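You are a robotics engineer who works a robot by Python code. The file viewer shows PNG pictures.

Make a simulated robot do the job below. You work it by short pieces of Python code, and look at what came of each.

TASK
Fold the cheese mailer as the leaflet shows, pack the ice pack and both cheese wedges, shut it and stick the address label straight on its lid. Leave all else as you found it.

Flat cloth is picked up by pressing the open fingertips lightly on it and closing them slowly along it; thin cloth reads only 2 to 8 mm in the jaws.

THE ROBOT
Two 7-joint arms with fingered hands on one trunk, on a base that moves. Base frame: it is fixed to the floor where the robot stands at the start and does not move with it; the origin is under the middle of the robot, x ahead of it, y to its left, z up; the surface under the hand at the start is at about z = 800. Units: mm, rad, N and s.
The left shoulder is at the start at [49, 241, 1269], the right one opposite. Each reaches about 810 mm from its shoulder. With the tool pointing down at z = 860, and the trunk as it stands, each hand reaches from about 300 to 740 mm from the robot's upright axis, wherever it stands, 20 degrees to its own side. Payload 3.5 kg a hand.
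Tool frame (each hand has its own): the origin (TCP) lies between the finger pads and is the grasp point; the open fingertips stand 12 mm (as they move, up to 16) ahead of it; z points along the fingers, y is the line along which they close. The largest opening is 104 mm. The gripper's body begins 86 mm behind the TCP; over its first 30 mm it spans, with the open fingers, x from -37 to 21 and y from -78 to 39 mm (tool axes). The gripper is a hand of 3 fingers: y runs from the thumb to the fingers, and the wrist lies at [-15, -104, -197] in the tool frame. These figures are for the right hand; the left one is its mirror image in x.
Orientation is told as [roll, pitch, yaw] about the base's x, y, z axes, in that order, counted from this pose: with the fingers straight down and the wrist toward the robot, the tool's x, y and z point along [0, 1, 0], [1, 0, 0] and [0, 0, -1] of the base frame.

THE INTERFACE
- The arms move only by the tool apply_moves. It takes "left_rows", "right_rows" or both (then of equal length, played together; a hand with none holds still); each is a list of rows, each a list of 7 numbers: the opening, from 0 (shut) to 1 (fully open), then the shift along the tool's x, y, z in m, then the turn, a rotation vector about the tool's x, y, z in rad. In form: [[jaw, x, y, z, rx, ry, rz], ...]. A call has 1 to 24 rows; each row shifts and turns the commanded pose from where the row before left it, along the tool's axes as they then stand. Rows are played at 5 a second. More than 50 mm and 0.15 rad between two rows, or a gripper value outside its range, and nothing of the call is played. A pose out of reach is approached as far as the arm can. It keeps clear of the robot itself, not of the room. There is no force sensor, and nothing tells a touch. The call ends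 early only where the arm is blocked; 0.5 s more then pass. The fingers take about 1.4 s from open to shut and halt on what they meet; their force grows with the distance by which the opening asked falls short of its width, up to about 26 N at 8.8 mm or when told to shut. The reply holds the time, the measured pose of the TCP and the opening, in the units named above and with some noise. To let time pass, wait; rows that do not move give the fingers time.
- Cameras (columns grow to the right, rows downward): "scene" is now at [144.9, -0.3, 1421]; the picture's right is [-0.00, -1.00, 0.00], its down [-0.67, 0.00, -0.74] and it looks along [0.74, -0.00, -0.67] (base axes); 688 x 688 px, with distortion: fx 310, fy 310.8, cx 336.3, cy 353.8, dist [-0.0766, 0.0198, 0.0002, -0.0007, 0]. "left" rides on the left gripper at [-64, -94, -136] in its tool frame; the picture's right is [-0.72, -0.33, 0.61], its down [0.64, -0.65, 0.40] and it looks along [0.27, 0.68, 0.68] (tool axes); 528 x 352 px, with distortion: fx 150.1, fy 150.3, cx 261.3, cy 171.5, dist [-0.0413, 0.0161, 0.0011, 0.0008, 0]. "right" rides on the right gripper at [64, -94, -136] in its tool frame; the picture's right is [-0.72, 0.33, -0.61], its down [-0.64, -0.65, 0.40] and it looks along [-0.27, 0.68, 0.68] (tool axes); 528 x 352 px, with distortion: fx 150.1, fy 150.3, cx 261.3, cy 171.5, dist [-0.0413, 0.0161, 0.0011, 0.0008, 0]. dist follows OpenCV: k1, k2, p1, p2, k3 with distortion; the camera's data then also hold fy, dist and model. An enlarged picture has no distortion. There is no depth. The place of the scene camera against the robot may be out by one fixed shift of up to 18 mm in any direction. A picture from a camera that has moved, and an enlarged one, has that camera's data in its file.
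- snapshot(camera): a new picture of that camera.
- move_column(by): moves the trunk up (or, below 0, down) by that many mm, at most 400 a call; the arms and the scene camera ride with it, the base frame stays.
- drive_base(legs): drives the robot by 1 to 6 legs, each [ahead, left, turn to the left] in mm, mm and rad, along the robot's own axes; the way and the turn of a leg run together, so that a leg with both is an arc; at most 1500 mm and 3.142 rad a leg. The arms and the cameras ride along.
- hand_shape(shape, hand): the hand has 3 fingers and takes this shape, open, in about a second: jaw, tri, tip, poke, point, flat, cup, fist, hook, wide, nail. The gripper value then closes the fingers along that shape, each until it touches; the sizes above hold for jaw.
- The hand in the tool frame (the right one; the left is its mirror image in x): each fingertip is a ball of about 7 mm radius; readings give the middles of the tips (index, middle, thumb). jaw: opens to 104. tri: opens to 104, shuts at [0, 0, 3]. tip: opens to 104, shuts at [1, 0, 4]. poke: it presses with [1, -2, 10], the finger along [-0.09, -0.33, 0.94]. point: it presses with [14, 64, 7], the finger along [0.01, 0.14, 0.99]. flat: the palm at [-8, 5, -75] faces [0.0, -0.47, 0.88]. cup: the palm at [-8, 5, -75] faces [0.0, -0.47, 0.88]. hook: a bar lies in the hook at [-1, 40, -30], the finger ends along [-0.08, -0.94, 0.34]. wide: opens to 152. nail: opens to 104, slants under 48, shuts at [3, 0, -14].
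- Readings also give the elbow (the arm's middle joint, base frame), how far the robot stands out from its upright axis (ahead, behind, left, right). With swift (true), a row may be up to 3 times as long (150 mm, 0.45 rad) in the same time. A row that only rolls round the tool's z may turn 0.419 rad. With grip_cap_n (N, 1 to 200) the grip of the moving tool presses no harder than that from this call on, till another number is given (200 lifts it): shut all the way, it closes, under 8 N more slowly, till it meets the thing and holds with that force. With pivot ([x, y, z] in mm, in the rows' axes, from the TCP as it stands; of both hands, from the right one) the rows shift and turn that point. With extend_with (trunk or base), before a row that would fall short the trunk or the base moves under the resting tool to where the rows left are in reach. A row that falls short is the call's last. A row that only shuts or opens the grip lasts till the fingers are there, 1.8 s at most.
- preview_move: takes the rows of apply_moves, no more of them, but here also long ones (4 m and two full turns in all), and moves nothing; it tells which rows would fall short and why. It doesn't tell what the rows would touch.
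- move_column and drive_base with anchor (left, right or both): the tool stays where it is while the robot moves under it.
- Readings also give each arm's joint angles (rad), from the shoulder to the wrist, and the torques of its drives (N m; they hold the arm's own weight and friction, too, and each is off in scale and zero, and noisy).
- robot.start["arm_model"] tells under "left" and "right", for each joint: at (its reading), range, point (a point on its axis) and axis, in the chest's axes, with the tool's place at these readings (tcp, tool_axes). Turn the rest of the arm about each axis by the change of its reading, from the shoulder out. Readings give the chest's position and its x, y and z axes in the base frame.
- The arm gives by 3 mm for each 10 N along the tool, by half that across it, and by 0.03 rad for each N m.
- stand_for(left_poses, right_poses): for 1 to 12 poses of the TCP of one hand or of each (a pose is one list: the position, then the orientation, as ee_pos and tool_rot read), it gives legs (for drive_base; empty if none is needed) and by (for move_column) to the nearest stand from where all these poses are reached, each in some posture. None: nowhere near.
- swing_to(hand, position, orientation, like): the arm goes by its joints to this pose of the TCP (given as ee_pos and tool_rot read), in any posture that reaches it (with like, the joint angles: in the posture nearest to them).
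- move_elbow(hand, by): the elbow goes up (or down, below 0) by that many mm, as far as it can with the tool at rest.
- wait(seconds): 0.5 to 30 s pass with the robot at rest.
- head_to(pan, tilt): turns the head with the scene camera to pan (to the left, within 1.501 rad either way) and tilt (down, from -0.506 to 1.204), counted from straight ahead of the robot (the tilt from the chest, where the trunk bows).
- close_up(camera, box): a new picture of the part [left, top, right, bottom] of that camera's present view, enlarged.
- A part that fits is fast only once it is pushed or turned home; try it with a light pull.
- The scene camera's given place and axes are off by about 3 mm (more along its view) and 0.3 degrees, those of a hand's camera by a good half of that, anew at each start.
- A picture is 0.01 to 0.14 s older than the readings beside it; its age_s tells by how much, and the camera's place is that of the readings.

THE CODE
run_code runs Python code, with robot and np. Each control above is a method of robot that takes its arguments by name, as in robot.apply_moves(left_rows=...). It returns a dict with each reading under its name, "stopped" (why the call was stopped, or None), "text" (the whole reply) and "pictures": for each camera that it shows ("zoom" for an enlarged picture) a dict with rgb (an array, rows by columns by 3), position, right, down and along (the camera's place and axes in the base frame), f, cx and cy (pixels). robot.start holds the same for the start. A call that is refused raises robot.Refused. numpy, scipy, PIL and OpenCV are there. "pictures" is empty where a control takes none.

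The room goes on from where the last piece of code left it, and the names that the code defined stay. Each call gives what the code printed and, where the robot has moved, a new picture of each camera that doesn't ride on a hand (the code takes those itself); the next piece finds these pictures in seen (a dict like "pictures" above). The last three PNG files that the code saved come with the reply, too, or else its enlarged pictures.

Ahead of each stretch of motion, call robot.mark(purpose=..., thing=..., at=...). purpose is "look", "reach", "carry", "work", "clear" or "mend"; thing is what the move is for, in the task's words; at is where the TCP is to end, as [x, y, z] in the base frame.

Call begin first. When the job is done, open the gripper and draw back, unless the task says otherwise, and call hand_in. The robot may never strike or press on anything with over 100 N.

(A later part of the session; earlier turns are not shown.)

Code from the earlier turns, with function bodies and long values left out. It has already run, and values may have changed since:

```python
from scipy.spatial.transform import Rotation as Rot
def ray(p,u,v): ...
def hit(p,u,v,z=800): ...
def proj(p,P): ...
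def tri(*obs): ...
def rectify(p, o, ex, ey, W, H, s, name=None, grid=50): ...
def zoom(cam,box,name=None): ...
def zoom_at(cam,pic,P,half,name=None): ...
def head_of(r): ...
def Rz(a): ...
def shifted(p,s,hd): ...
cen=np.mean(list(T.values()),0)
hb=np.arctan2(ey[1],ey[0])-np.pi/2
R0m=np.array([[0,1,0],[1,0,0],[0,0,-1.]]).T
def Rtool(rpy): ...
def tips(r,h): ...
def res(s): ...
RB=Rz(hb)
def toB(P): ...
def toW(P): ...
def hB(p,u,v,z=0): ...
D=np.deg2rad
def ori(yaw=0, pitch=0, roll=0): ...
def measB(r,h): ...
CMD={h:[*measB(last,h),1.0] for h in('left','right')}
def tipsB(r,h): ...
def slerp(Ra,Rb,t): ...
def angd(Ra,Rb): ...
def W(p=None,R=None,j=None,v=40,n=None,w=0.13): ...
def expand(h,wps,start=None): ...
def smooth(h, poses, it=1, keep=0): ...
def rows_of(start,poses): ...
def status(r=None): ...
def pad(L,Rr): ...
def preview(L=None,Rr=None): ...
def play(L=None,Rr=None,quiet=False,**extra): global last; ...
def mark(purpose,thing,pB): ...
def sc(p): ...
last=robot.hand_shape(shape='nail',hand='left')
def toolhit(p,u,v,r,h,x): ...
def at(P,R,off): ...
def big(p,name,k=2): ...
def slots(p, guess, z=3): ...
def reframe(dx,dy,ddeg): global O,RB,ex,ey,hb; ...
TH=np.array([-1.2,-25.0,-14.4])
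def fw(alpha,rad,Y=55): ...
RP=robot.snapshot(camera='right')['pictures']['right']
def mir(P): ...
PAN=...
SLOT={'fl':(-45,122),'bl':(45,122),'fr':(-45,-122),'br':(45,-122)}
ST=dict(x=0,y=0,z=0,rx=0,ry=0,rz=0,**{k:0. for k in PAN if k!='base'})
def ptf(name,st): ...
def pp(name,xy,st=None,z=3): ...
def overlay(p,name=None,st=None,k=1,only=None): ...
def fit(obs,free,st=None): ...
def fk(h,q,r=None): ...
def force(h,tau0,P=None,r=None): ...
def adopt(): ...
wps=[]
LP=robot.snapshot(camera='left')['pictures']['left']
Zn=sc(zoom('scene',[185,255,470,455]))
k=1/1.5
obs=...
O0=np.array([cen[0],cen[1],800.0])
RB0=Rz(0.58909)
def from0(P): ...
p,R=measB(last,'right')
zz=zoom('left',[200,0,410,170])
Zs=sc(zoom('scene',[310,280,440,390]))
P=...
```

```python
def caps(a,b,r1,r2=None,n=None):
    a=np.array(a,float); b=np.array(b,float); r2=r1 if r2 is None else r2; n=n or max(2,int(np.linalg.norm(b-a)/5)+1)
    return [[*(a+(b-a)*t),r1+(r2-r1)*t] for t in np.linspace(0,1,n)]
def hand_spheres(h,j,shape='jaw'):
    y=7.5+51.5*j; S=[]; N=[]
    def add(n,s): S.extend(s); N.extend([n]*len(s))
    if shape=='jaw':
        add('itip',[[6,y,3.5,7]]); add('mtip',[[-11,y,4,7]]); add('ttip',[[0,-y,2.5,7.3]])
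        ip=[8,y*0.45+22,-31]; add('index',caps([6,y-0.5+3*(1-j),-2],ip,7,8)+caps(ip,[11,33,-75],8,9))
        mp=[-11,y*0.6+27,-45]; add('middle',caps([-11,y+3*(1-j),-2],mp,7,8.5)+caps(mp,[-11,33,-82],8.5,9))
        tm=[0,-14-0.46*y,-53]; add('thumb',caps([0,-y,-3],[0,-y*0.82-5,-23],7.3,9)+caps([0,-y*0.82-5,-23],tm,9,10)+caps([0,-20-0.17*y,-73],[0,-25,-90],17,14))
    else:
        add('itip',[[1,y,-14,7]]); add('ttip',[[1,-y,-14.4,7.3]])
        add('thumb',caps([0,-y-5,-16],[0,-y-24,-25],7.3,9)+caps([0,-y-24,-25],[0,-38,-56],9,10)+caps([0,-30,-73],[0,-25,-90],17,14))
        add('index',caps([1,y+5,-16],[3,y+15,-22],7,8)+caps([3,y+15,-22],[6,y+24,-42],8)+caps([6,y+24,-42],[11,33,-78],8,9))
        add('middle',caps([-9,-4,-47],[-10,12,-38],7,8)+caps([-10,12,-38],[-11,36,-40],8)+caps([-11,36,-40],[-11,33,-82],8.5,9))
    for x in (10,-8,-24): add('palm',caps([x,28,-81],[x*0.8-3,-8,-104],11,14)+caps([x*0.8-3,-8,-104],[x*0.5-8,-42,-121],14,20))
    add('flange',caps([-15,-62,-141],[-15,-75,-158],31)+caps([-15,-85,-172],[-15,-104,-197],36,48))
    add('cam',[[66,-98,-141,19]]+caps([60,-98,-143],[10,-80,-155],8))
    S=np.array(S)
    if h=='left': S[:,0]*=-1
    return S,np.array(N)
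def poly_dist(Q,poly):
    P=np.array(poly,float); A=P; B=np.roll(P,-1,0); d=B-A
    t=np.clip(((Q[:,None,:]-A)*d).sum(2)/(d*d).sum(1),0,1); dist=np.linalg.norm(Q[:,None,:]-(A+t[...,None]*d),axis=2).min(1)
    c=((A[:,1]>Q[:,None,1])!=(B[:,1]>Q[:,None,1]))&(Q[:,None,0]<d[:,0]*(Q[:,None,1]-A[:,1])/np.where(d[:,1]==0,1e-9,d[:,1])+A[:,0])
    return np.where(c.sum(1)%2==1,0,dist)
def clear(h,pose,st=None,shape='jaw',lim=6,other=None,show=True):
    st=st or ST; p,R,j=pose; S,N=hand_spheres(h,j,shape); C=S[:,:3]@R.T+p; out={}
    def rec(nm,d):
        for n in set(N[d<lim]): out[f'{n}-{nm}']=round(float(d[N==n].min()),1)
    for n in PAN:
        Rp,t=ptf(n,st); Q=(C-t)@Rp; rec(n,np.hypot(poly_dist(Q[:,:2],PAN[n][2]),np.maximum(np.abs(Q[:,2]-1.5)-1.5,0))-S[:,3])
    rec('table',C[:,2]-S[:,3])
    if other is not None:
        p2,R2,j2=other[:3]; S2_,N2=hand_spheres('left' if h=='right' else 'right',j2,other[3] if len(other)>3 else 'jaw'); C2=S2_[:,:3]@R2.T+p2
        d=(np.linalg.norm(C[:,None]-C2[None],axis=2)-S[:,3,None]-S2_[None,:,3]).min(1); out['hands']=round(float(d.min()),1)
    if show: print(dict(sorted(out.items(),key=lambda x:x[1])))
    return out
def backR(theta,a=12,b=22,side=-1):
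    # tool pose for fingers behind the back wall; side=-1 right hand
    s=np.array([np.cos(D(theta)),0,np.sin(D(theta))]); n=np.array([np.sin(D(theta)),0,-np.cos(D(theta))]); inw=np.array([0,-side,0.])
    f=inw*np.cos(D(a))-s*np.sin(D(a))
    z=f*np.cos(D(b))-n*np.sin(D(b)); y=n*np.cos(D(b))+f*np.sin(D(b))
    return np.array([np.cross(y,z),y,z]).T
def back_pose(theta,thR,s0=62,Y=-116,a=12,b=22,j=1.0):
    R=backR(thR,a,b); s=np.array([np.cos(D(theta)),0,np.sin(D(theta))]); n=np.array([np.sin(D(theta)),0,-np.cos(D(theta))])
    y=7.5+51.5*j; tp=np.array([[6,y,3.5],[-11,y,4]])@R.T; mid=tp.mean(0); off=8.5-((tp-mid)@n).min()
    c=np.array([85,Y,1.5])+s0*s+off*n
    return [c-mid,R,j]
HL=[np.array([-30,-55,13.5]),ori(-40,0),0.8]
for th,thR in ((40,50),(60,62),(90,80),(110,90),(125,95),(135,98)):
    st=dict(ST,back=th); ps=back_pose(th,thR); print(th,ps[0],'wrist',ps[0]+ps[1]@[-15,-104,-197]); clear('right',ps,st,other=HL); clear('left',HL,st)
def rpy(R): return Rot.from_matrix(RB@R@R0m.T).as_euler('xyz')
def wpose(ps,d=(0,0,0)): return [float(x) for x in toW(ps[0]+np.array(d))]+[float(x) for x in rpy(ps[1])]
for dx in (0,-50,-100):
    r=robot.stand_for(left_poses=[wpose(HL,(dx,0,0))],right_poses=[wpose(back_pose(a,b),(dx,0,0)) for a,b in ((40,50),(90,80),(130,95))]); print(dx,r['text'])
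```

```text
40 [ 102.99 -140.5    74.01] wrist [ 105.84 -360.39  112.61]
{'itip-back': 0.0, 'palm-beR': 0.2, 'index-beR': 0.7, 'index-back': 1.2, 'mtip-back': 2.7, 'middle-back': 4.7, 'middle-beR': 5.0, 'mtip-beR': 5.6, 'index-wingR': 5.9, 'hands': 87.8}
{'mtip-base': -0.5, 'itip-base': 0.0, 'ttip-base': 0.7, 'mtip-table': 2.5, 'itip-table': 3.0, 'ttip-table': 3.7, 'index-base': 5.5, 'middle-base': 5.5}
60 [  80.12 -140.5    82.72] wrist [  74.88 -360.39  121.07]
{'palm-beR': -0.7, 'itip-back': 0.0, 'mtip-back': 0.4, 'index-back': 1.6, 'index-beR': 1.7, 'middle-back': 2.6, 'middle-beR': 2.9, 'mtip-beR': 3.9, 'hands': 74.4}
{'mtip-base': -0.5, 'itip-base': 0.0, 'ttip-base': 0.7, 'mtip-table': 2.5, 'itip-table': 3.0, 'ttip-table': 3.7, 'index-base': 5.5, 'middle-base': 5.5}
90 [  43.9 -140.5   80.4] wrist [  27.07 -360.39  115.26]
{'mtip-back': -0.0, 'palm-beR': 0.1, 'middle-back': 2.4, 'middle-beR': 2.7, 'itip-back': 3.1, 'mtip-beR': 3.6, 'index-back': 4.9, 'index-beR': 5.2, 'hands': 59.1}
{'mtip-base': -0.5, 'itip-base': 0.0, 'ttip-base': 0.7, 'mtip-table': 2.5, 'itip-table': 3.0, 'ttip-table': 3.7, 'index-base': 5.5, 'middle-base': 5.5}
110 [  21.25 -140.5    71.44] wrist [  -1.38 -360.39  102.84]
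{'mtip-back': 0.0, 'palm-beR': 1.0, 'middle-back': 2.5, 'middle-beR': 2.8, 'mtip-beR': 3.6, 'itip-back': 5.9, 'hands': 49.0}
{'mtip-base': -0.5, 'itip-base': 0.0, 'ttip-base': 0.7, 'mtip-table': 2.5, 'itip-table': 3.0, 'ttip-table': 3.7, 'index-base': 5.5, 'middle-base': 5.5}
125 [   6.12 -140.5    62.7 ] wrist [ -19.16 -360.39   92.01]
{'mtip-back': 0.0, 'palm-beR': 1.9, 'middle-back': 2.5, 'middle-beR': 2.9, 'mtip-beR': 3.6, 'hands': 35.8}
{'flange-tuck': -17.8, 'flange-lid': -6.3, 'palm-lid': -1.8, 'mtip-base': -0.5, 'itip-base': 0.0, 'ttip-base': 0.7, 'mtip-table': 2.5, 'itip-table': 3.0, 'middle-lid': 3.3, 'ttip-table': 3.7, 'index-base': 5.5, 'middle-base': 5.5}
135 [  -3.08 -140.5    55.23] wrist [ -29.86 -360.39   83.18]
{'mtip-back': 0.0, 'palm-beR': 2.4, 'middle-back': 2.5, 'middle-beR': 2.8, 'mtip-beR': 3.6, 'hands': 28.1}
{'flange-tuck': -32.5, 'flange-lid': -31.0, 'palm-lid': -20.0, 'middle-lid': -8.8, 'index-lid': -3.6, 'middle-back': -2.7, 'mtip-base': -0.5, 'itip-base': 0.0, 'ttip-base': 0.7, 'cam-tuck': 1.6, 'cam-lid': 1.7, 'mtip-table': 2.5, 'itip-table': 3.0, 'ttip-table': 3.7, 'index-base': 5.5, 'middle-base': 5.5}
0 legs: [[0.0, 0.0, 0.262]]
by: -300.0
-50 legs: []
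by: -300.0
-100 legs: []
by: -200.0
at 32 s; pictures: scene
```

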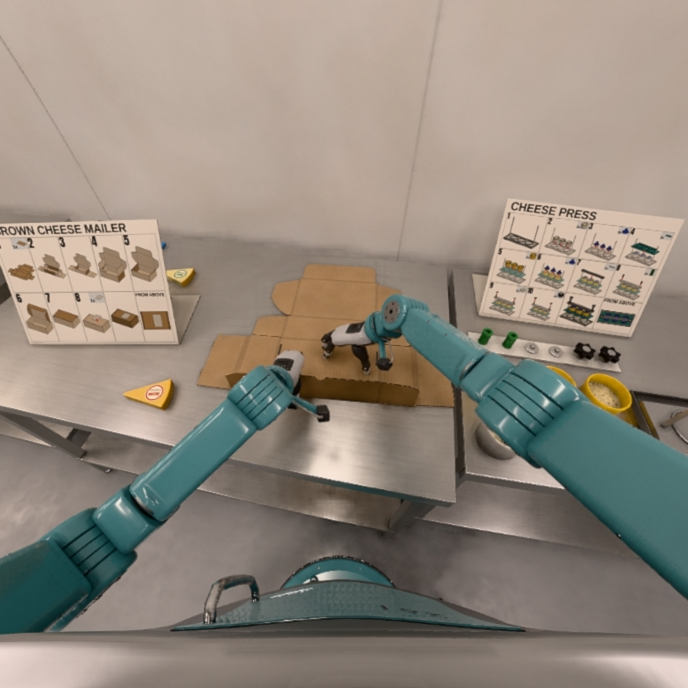

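```python
def backR2(thR,a=22,b=22,side=-1):
    Rx=Rot.from_euler('x',D(a)*side).as_matrix()
    return Rx@backR(thR,0,b,side)
def back_pose2(theta,thR,s0=62,Y=-114,a=22,b=22,j=1.0,gap=0):
    R=backR2(thR,a,b); s=np.array([np.cos(D(theta)),0,np.sin(D(theta))]); n=np.array([np.sin(D(theta)),0,-np.cos(D(theta))])
    y=7.5+51.5*j; tp=np.array([[6,y,3.5],[-11,y,4]])@R.T; mid=tp.mean(0); off=8.5+gap-((tp-mid)@n).min()
    return [np.array([85,Y,1.5])+s0*s+off*n-mid,R,j]
HL=[np.array([-34,-50,13.5]),ori(-35,0),0.75]
for th,thR in ((40,55),(60,65),(75,72),(90,80),(110,88),(125,93),(135,96)):
    st=dict(ST,back=th); ps=back_pose2(th,thR); print(th,ps[0],'wrist',ps[0]+ps[1]@[-15,-104,-197]); clear('right',ps,st,other=HL,lim=2); clear('left',HL,st,lim=2)
DX=np.array([-120,0,0.])
Ri=backR2(55); mid=np.array([-2.5,59,3.75])
pre=np.array([145,-235,80])+DX-Ri@mid; ins=np.array([145,-114,32])+DX-Ri@mid
wp=[W(CMD['right'][0]+[-10,-20,90],n=2),W(pre+[-10,0,60],Ri,1.0,n=12),W(pre,n=1),W(ins,n=2)]
for th,thR in ((40,55),(75,72),(110,88),(135,96)):
    ps=back_pose2(th,thR); wp.append(W(ps[0]+DX,ps[1],n=1))
_=preview(None,expand('right',wp))
print(pre,ins,pre+Ri@[-15,-104,-197],ins+Ri@[-15,-104,-197],pre+Ri@[0,-59,2])
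```

```text
40 [  96.88 -125.5    73.3 ] wrist [  69.74 -330.71  156.96]
{'index-beR': -6.1, 'middle-beR': -5.9, 'palm-beR': -4.3, 'index-back': -2.9, 'itip-back': 0.0, 'index-wingR': 1.2, 'hands': 69.0}
{'mtip-base': -0.5, 'itip-base': 0.0, 'ttip-base': 0.7}
60 [  76.47 -128.43   83.31] wrist [  49.62 -335.42  162.59]
{'palm-beR': -4.5, 'index-beR': -2.7, 'index-back': -1.2, 'itip-back': -0.0, 'middle-beR': -0.0, 'index-wingR': 0.6, 'mtip-back': 0.8, 'middle-back': 2.0, 'hands': 59.4}
{'mtip-base': -0.5, 'itip-base': 0.0, 'ttip-base': 0.7}
75 [  59.98 -130.66   86.07] wrist [  33.83 -338.86  162.35]
{'palm-beR': -2.0, 'mtip-back': 0.0, 'index-beR': 1.2, 'itip-back': 1.3, 'index-back': 1.7, 'middle-back': 1.7, 'hands': 54.6}
{'mtip-base': -0.5, 'itip-base': 0.0, 'ttip-base': 0.7}
90 [  43.01 -133.33   83.95] wrist [  18.12 -342.87  156.91]
{'mtip-back': -0.0, 'palm-beR': 1.7, 'hands': 54.8}
{'mtip-base': -0.5, 'itip-base': 0.0, 'ttip-base': 0.7}
110 [  21.51 -136.08   77.35] wrist [  -1.63 -346.88  147.2 ]
{'mtip-back': -0.0, 'hands': 55.4}
{'mtip-base': -0.5, 'itip-base': 0.0, 'ttip-base': 0.7}
125 [   6.55 -137.83   68.93] wrist [ -15.26 -349.36  136.96]
{'mtip-back': 0.0, 'hands': 42.7}
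{'flange-tuck': -9.2, 'mtip-base': -0.5, 'itip-base': 0.0, 'ttip-base': 0.7, 'palm-lid': 1.6}
135 [  -2.53 -138.87   61.64] wrist [ -23.47 -350.82  128.64]
{'mtip-back': 0.0, 'hands': 35.4}
{'flange-tuck': -40.0, 'flange-lid': -31.0, 'palm-lid': -16.6, 'middle-lid': -8.8, 'index-lid': -2.5, 'mtip-base': -0.5, 'itip-base': 0.0, 'middle-back': 0.4, 'ttip-base': 0.7}
21 rows: every row is in reach
right fingertips at the last pose, as now bent (base frame): [[875.0, -922.0, 862.0], [882.0, -928.0, 846.0], [809.0, -1006.0, 863.0]]
[ -17.23 -246.5   119.83] [ -17.23 -125.5    71.83] [ -44.37 -451.71  203.49] [ -44.37 -330.71  155.49] [ -62.65 -253.36  156.9 ]
at 32 s; pictures: scene
```

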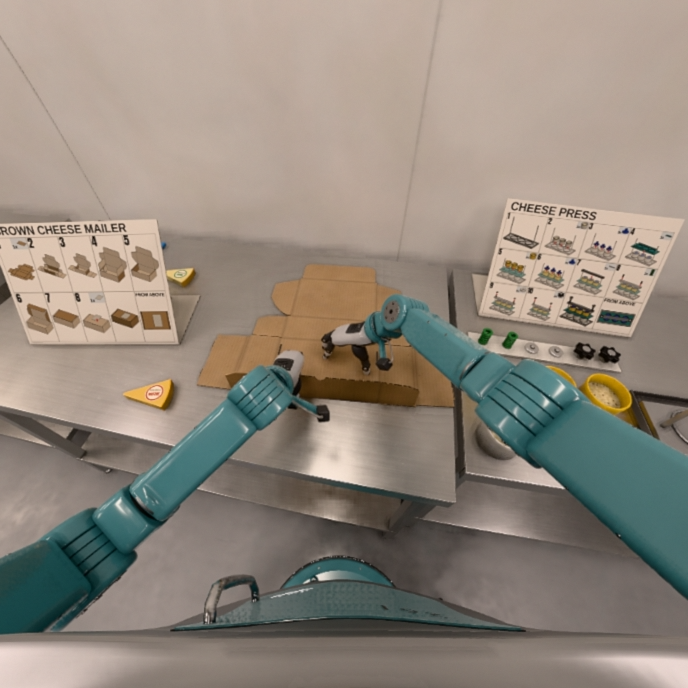

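```python
pre=np.array([143,-250,62])+DX-Ri@mid
mark('reach','mailer back wall',pre)
Rr=smooth('right',expand('right',[W(CMD['right'][0]+[0,0,35],n=1),W(CMD['right'][0]+[0,-25,85],n=2),W(pre+[0,0,25],Ri,1.0,n=12)]))
L=expand('left',[W(CMD['left'][0]+[10,0,3],n=2),W(n=4),W([-84,-20,64],ori(0,0),n=5)])
play(L,Rr)
mark('reach','mailer front wall',[-84,-20,54])
last=robot.hand_shape(shape='jaw',hand='left'); CMD['left'][2]=1.0; status()
LP=robot.snapshot(camera='left')['pictures']['left']
Zn=sc(zoom('scene',[185,255,470,455]))
overlay(Zn,'z.png',k=1.5); _=overlay(LP,'left.png',k=2)
RP=robot.snapshot(camera='right')['pictures']['right']; _=overlay(RP,'right.png',k=2)
print(toB(last['right_elbow']),toB(last['left_elbow']))
```

```text
Traceback (most recent call last):
  File "code38", line 6, in <module>
    play(L,Rr)
    ~~~~^^^^^^
  File "code15", line 59, in play
    last=robot.apply_moves(**kw)
Refused: row 5 steps farther than a row can; nothing moved
at 32 s; pictures: scene
```

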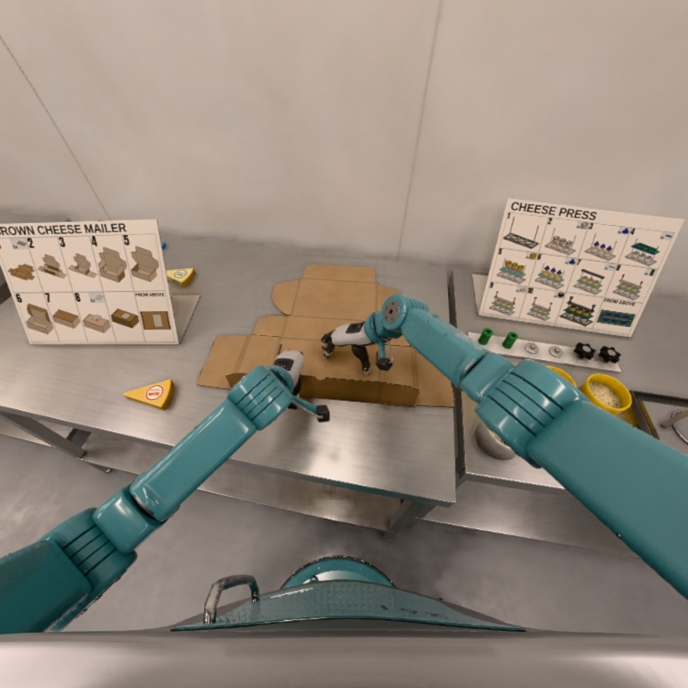

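```python
def expand(h,wps,start=None):
    p,R,j=start or CMD[h]; out=[]
    for w in wps:
        p2=p if w['p'] is None else np.array(w['p'],float); R2=R if w['R'] is None else w['R']; j2=j if w['j'] is None else w['j']
        d=np.linalg.norm(p2-p); a=angd(R,R2)
        n=w['n'] or max(1,int(np.ceil(max(d/w['v'],a/w['w'])-1e-6)))
        n=max(n,int(np.ceil(d/48)),int(np.ceil(a/0.142)))
        for i in range(1,n+1):
            t=i/n; out.append([p+(p2-p)*t,slerp(R,R2,t),j+(j2-j)*t])
        p,R,j=p2,R2,j2
    return out
def check(L=None,Rr=None,st=None,shapes=('jaw','jaw'),lim=4):
    L,Rr,n=pad(L or [CMD['left']],Rr or [CMD['right']]); worst={}
    for i in range(n):
        s=st[min(i,len(st)-1)] if isinstance(st,list) else st
        for h,ps,sh,ot in (('left',L[i],shapes[0],[*Rr[i],shapes[1]]),('right',Rr[i],shapes[1],None)):
            for k,v in clear(h,ps,s,sh,lim,ot,False).items():
                k=h[0]+':'+k
                if k not in worst or v<worst[k][0]: worst[k]=(v,i)
    print(n,'rows',dict(sorted(worst.items(),key=lambda x:x[1])))
Rr=smooth('right',expand('right',[W(CMD['right'][0]+[0,0,35],n=1),W(CMD['right'][0]+[0,-25,85],n=2),W(pre+[0,0,25],Ri,1.0,n=12)]))
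L=expand('left',[W(CMD['left'][0]+[10,0,3],n=2),W(n=5),W([-84,-20,64],ori(0,0),n=6)])
check(L,Rr,shapes=('nail','jaw'))
mark('reach','mailer back wall',pre)
play(L,Rr)
mark('reach','mailer front wall',[-84,-20,54])
last=robot.hand_shape(shape='jaw',hand='left'); CMD['left'][2]=1.0; status()
LP=robot.snapshot(camera='left')['pictures']['left']
Zn=sc(zoom('scene',[185,255,470,455]))
overlay(Zn,'z.png',k=1.5); _=overlay(LP,'left.png',k=2)
RP=robot.snapshot(camera='right')['pictures']['right']; _=overlay(RP,'right.png',k=2)
print(toB(last['right_elbow']),toB(last['left_elbow']))
```

```text
18 rows {'l:itip-front': (1.6, 0), 'l:hands': (71.0, 0)}
left tcp [-81.56 -21.3   61.8 ] err [ 2.44 -1.3  -2.2 ] rot err deg [-0.17 -0.06 -0.14] gap 35.0 q [ 0.55  0.08 -0.81  1.59 -0.03 -1.36  0.73]
right tcp [ -20.13 -261.62  127.3 ] err [-0.9  -0.12  0.47] rot err deg [ 0.18  0.21 -0.17] gap 101.4 q [ 0.67  0.55 -0.35  0.94  1.71 -1.28  0.53]
left tcp [-80.53 -21.49  64.9 ] err [ 3.47 -1.49  0.9 ] rot err deg [-0.06 -0.46 -0.08] gap 87.3 q [ 0.55  0.08 -0.81  1.59 -0.04 -1.36  0.73]
right tcp [ -20.08 -261.31  127.  ] err [-0.86  0.19  0.17] rot err deg [0.11 0.08 0.01] gap 101.4 q [ 0.67  0.55 -0.35  0.94  1.71 -1.28  0.53]
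[-322.48 -456.07  264.4 ] [-392.21  174.75  211.2 ]
at 37 s; pictures: scene, z.png, left.png, right.png
```

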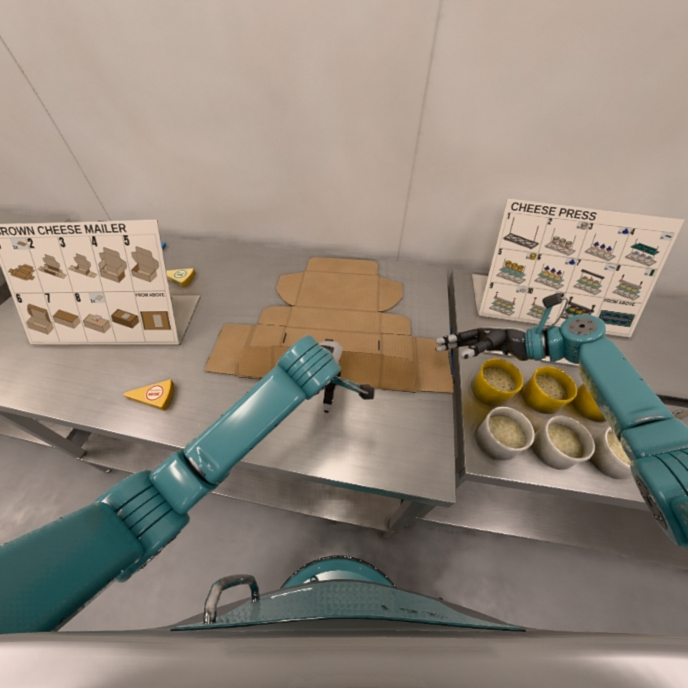

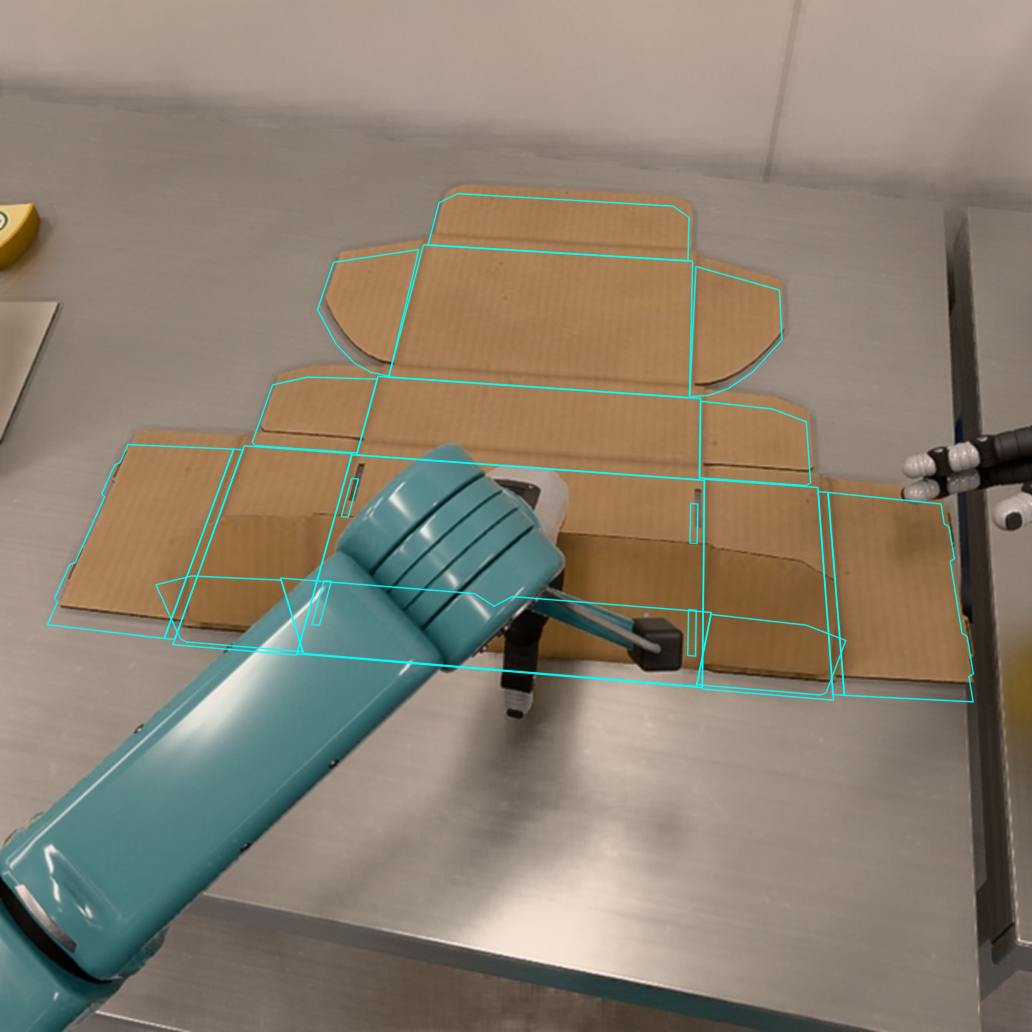

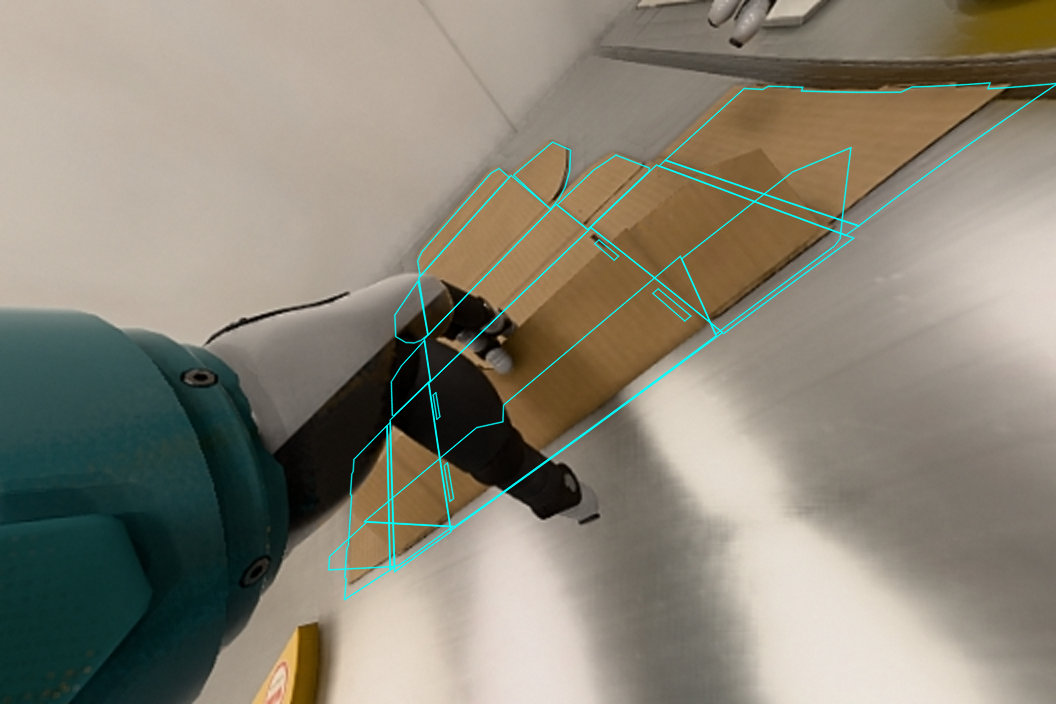

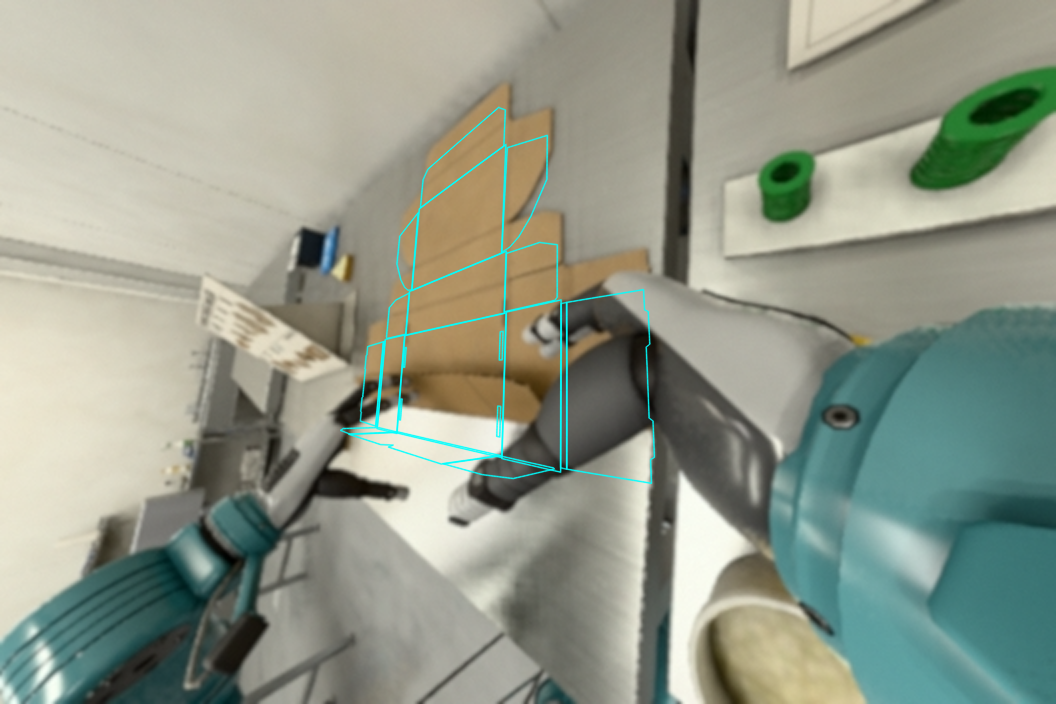

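```python
print(last['left_fingertips'],tipsB(last,'left'))
a=zoom('left',[190,110,340,210]); big(a,'a.png')
b=zoom('right',[150,100,345,230]); big(b,'b.png'); Bz=b
big(Zn,'z.png',1.5)
```

```text
[[-6.5, 63.0, 0.6], [11.3, 43.2, 4.6], [-0.7, -57.1, 2.8]] [[ -17.54  -28.08   64.81]
 [ -37.28  -10.25   60.63]
 [-137.61  -22.11   61.64]]
at 37 s; pictures: a.png, b.png, z.png
```

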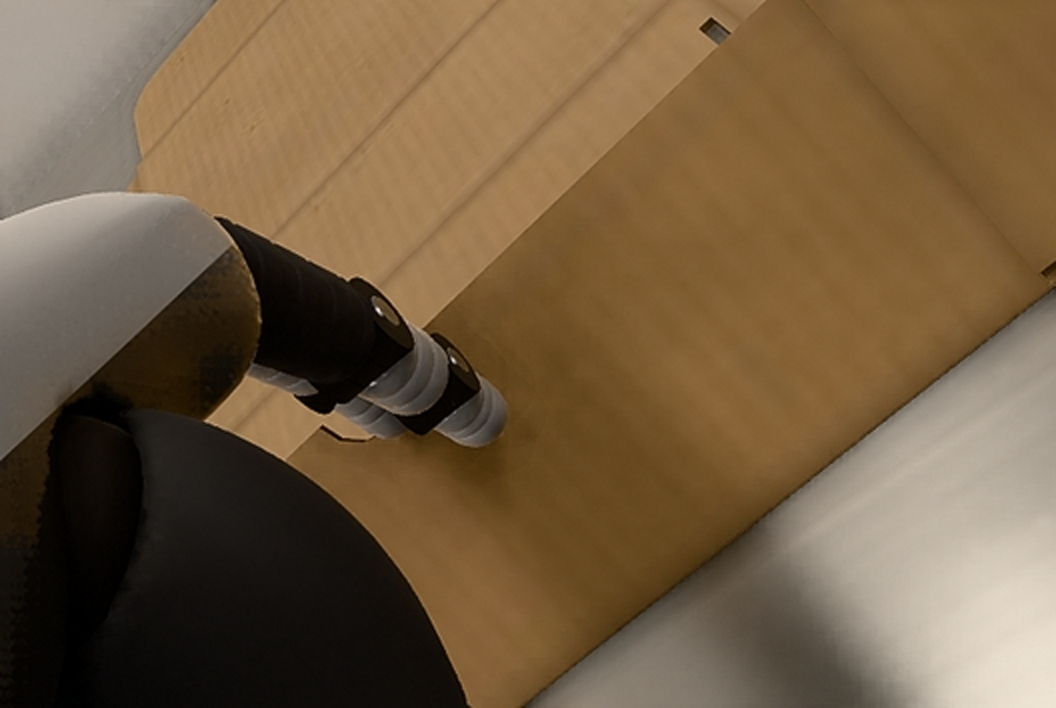

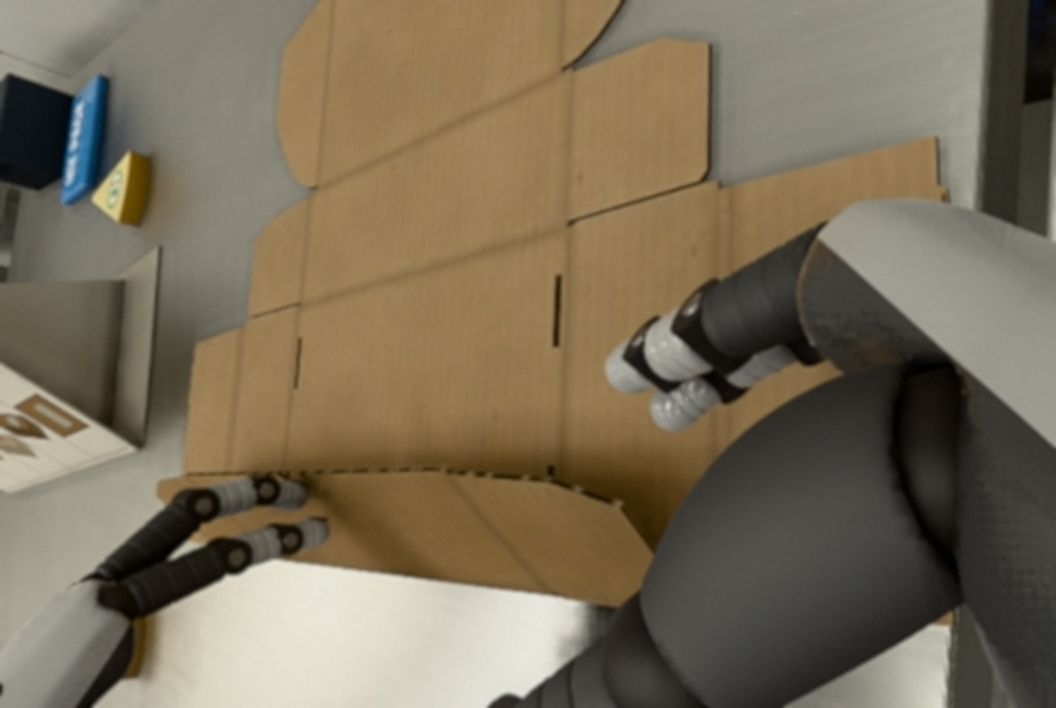

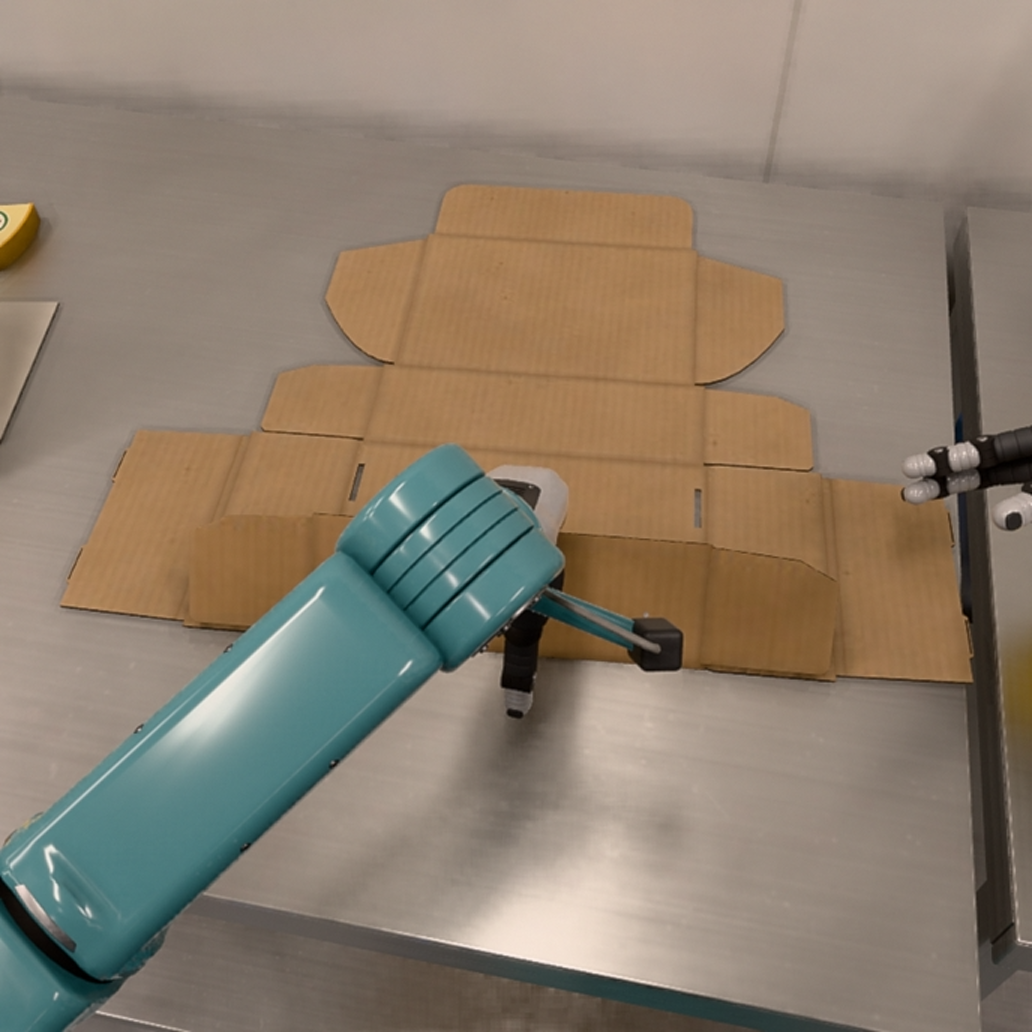

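```python
mark('mend','mailer front wall',[-74,-20,105])
L=expand('left',[W([-92,-20,76],n=1),W([-98,-20,88],n=1),W([-98,-20,100],n=1),W([-86,-20,108],n=1),W([-74,-20,105],n=1)])
play(L); print(tipsB(last,'left'))
LP=robot.snapshot(camera='left')['pictures']['left']
Zn=sc(zoom('scene',[185,245,470,445])); big(Zn,'z.png',1.5)
Bz=zoom('right',[150,100,345,230]); big(Bz,'b.png')
```

```text
left tcp [-72.88 -20.32 103.4 ] err [ 1.12 -0.32 -1.6 ] rot err deg [-0.06  0.23 -0.31] gap 96.7 q [ 0.61  0.06 -0.77  1.64  0.01 -1.47  0.69]
right tcp [ -20.13 -261.39  127.1 ] err [-0.9   0.1   0.27] rot err deg [0.11 0.08 0.07] gap 101.4 q [ 0.67  0.55 -0.35  0.94  1.71 -1.28  0.53]
[[ -13.92  -27.14  101.47]
 [ -13.74   -9.84   98.75]
 [-133.48  -19.29  102.14]]
at 40 s; pictures: scene, z.png, b.png
```

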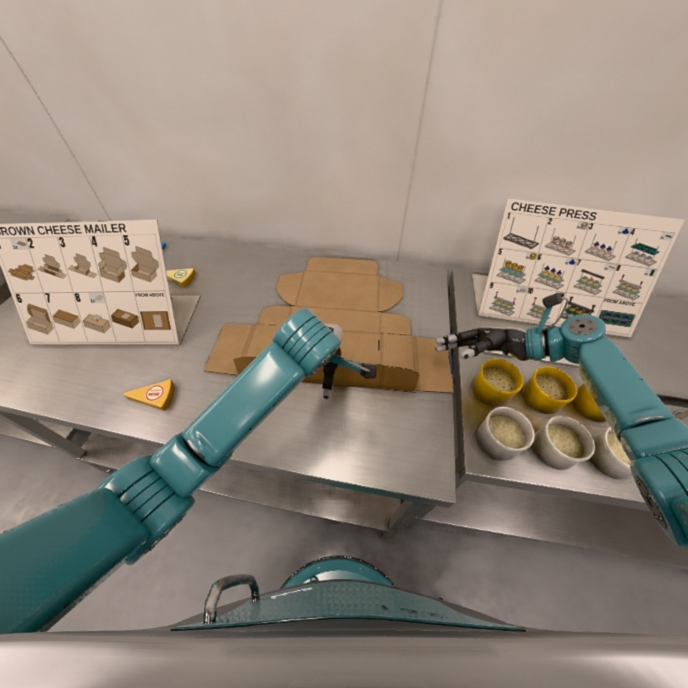

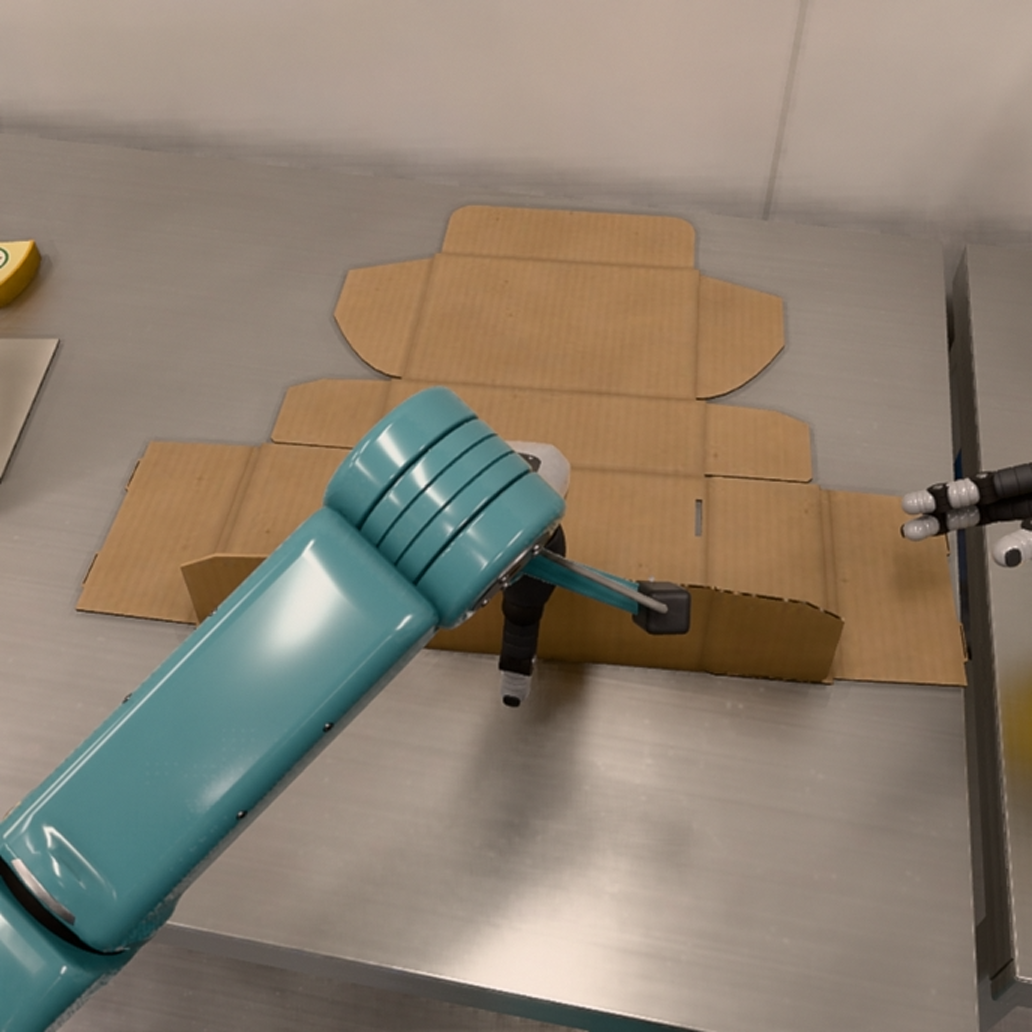

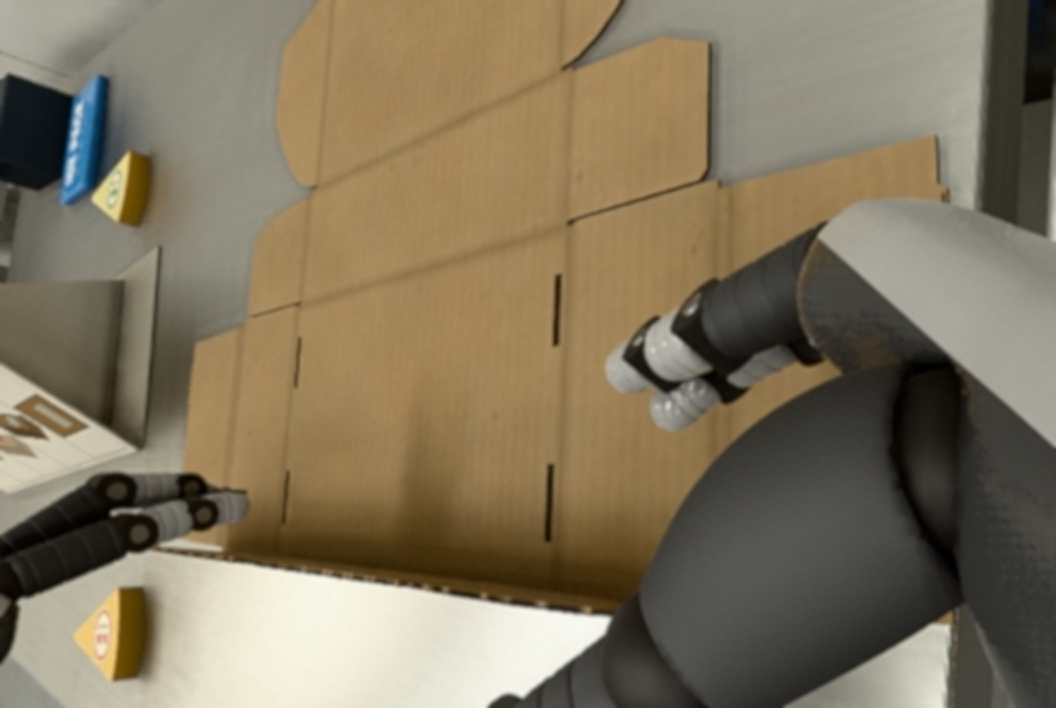

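```python
k=1/1.5
obs=[(Zn,(77*k,609*k),'inL',(-79,296)),(Zn,(151*k,441*k),'inL',(79,296)),(Zn,(964*k,685*k),'inR',(-79,-296)),(Zn,(437*k,252*k),'lid',(331,117)),(Zn,(699*k,268*k),'lid',(331,-117)),(Zn,(698.5*k,517*k),'base',SLOT['br']),
(Bz,(557/2,310/2),'base',SLOT['br']),(Bz,(549/2,502/2),'base',SLOT['fr']),(Bz,(298/2,363/2),'base',SLOT['bl']),(Bz,(286/2,497/2),'base',SLOT['fl'])]
fit(obs,['x','y','rz'])
fit([(Zn,(709*k,587*k),'front',(-165,-125.5)),(Zn,(843*k,618*k),'feR',(-148,-205)),(Zn,(180*k,564*k),'feL',(-148,205))],['front','feR','feL'])
print(ST['x'],ST['y'],ST['rz'])
adopt(); overlay(Zn,'z.png',k=1.5); overlay(Bz,'b.png',k=2)
print('heading',hb,'robot',toB([*last['robot x, y, heading'][:2],800]))
def obst():
    for n,P in dict(leaftop=[254,373,267],leafbot=[118,373,0],wedge1=[-52,350,30],potY=[-53,-374,30],potW=[-172,-354,30],tcorner=[-285,-238,0],tedge=[-151,381,0],tright=[432,-401,0],press=[333,-458,268]).items(): print(n,from0(P).round(),end='; ')
    print()
obst(); status()
```

```text
{'x': 41.0, 'y': -3.9, 'rz': -0.4} res [1.33 1.37 2.62 0.03 0.53 1.11 1.34 1.22 1.29 1.9 ]
{'front': 95.0, 'feR': -0.8, 'feL': -1.9} res [4.17 1.2  1.55]
41.02684608315161 -3.870075506145152 -0.3541410620390258
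heading 0.46220142874997827 robot [-614.84  -88.62    0.  ]
leaftop [139. 404. 267.]; leafbot [  4. 387.   0.]; wedge1 [-162.  342.   30.]; potY [ -71. -376.   30.]; potW [-191. -371.   30.]; tcorner [-318. -271.    0.]; tedge [-264.  360.    0.]; tright [ 414. -341.    0.]; press [ 323. -411.  268.]; 
left tcp [-113.8   -17.15  103.4 ] err [ 1.13 -0.31 -1.6 ] rot err deg [-0.06  0.23 -0.31] gap 96.7 q [ 0.61  0.06 -0.77  1.64  0.01 -1.47  0.69]
right tcp [ -59.56 -257.9   127.1 ] err [-0.9   0.1   0.27] rot err deg [0.11 0.08 0.07] gap 101.4 q [ 0.67  0.55 -0.35  0.94  1.71 -1.28  0.53]
at 40 s; pictures: z.png, b.png
```

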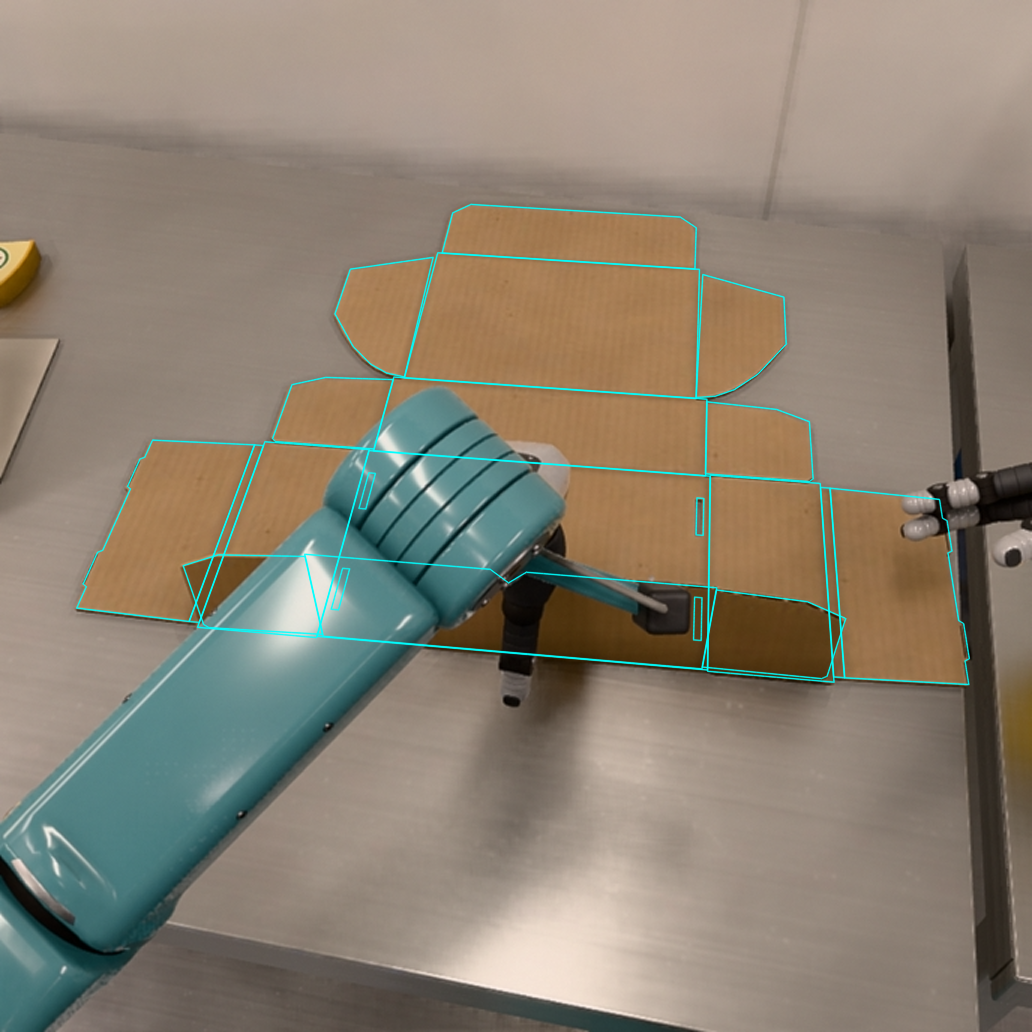

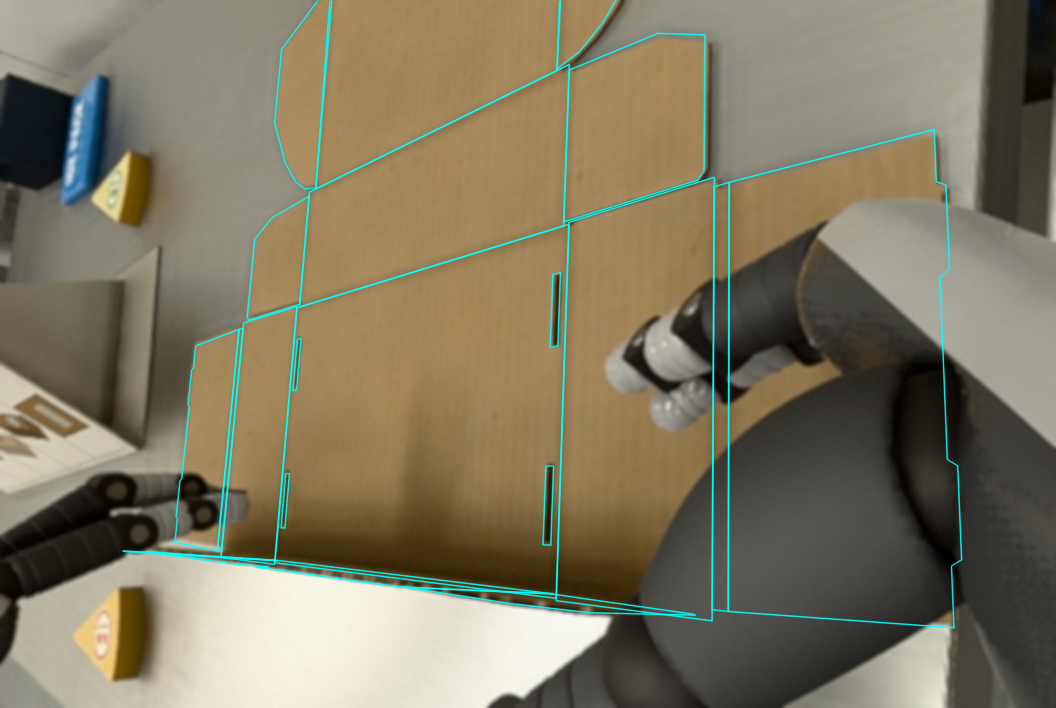

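```python
G=np.array([-80.5,-22,54.])
mark('reach','mailer front wall',G)
L=expand('left',[W([-88,-21,85],ori(0,0),0.7,n=2),W(G,j=0.3,n=3),W(j=0.0,n=1)])
play(L,grip_cap_n=15); print(tipsB(last,'left'))
G2=G+[-160,0,55]
mark('carry','cheese mailer blank',G2)
L=smooth('left',expand('left',[W(G+[-12,0,6],n=1),W(G+[-130,0,12],n=4),W(G+[-160,0,35],ori(0,0,-3),n=2),W(G2,ori(0,0,-6),n=2)]))
play(L); print(tipsB(last,'left'))
Zn=sc(zoom('scene',[170,255,490,500])); big(Zn,'z.png',1.5)
RP=robot.snapshot(camera='right')['pictures']['right']; big(RP,'right.png')
LP=robot.snapshot(camera='left')['pictures']['left']; big(LP,'left.png')
```

```text
left tcp [-79.89 -23.09  53.  ] err [ 0.61 -1.09 -1.  ] rot err deg [-0.06  0.23  0.05] gap 0.7 q [ 0.65  0.   -0.77  1.34 -0.01 -1.25  0.69]
right tcp [ -59.56 -257.9   127.1 ] err [-0.9   0.1   0.27] rot err deg [0.11 0.08 0.07] gap 101.4 q [ 0.67  0.55 -0.35  0.94  1.71 -1.28  0.53]
[[-76.4  -28.9   49.79]
 [-76.31 -12.7   49.48]
 [-88.7  -23.6   51.44]]
left tcp [-238.39  -20.77  108.  ] err [ 2.11  1.23 -1.  ] rot err deg [-0.02 -0.06 -0.01] gap 0.6 q [ 0.31  0.2  -0.83  2.14 -0.07 -1.61  0.8 ]
right tcp [ -59.52 -257.81  127.1 ] err [-0.86  0.19  0.27] rot err deg [0.11 0.08 0.07] gap 101.4 q [ 0.67  0.55 -0.35  0.94  1.71 -1.28  0.54]
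[[-234.59  -26.91  105.13]
 [-234.78  -10.8   103.43]
 [-247.19  -21.44  106.45]]
at 46 s; pictures: scene, z.png, right.png, left.png
```

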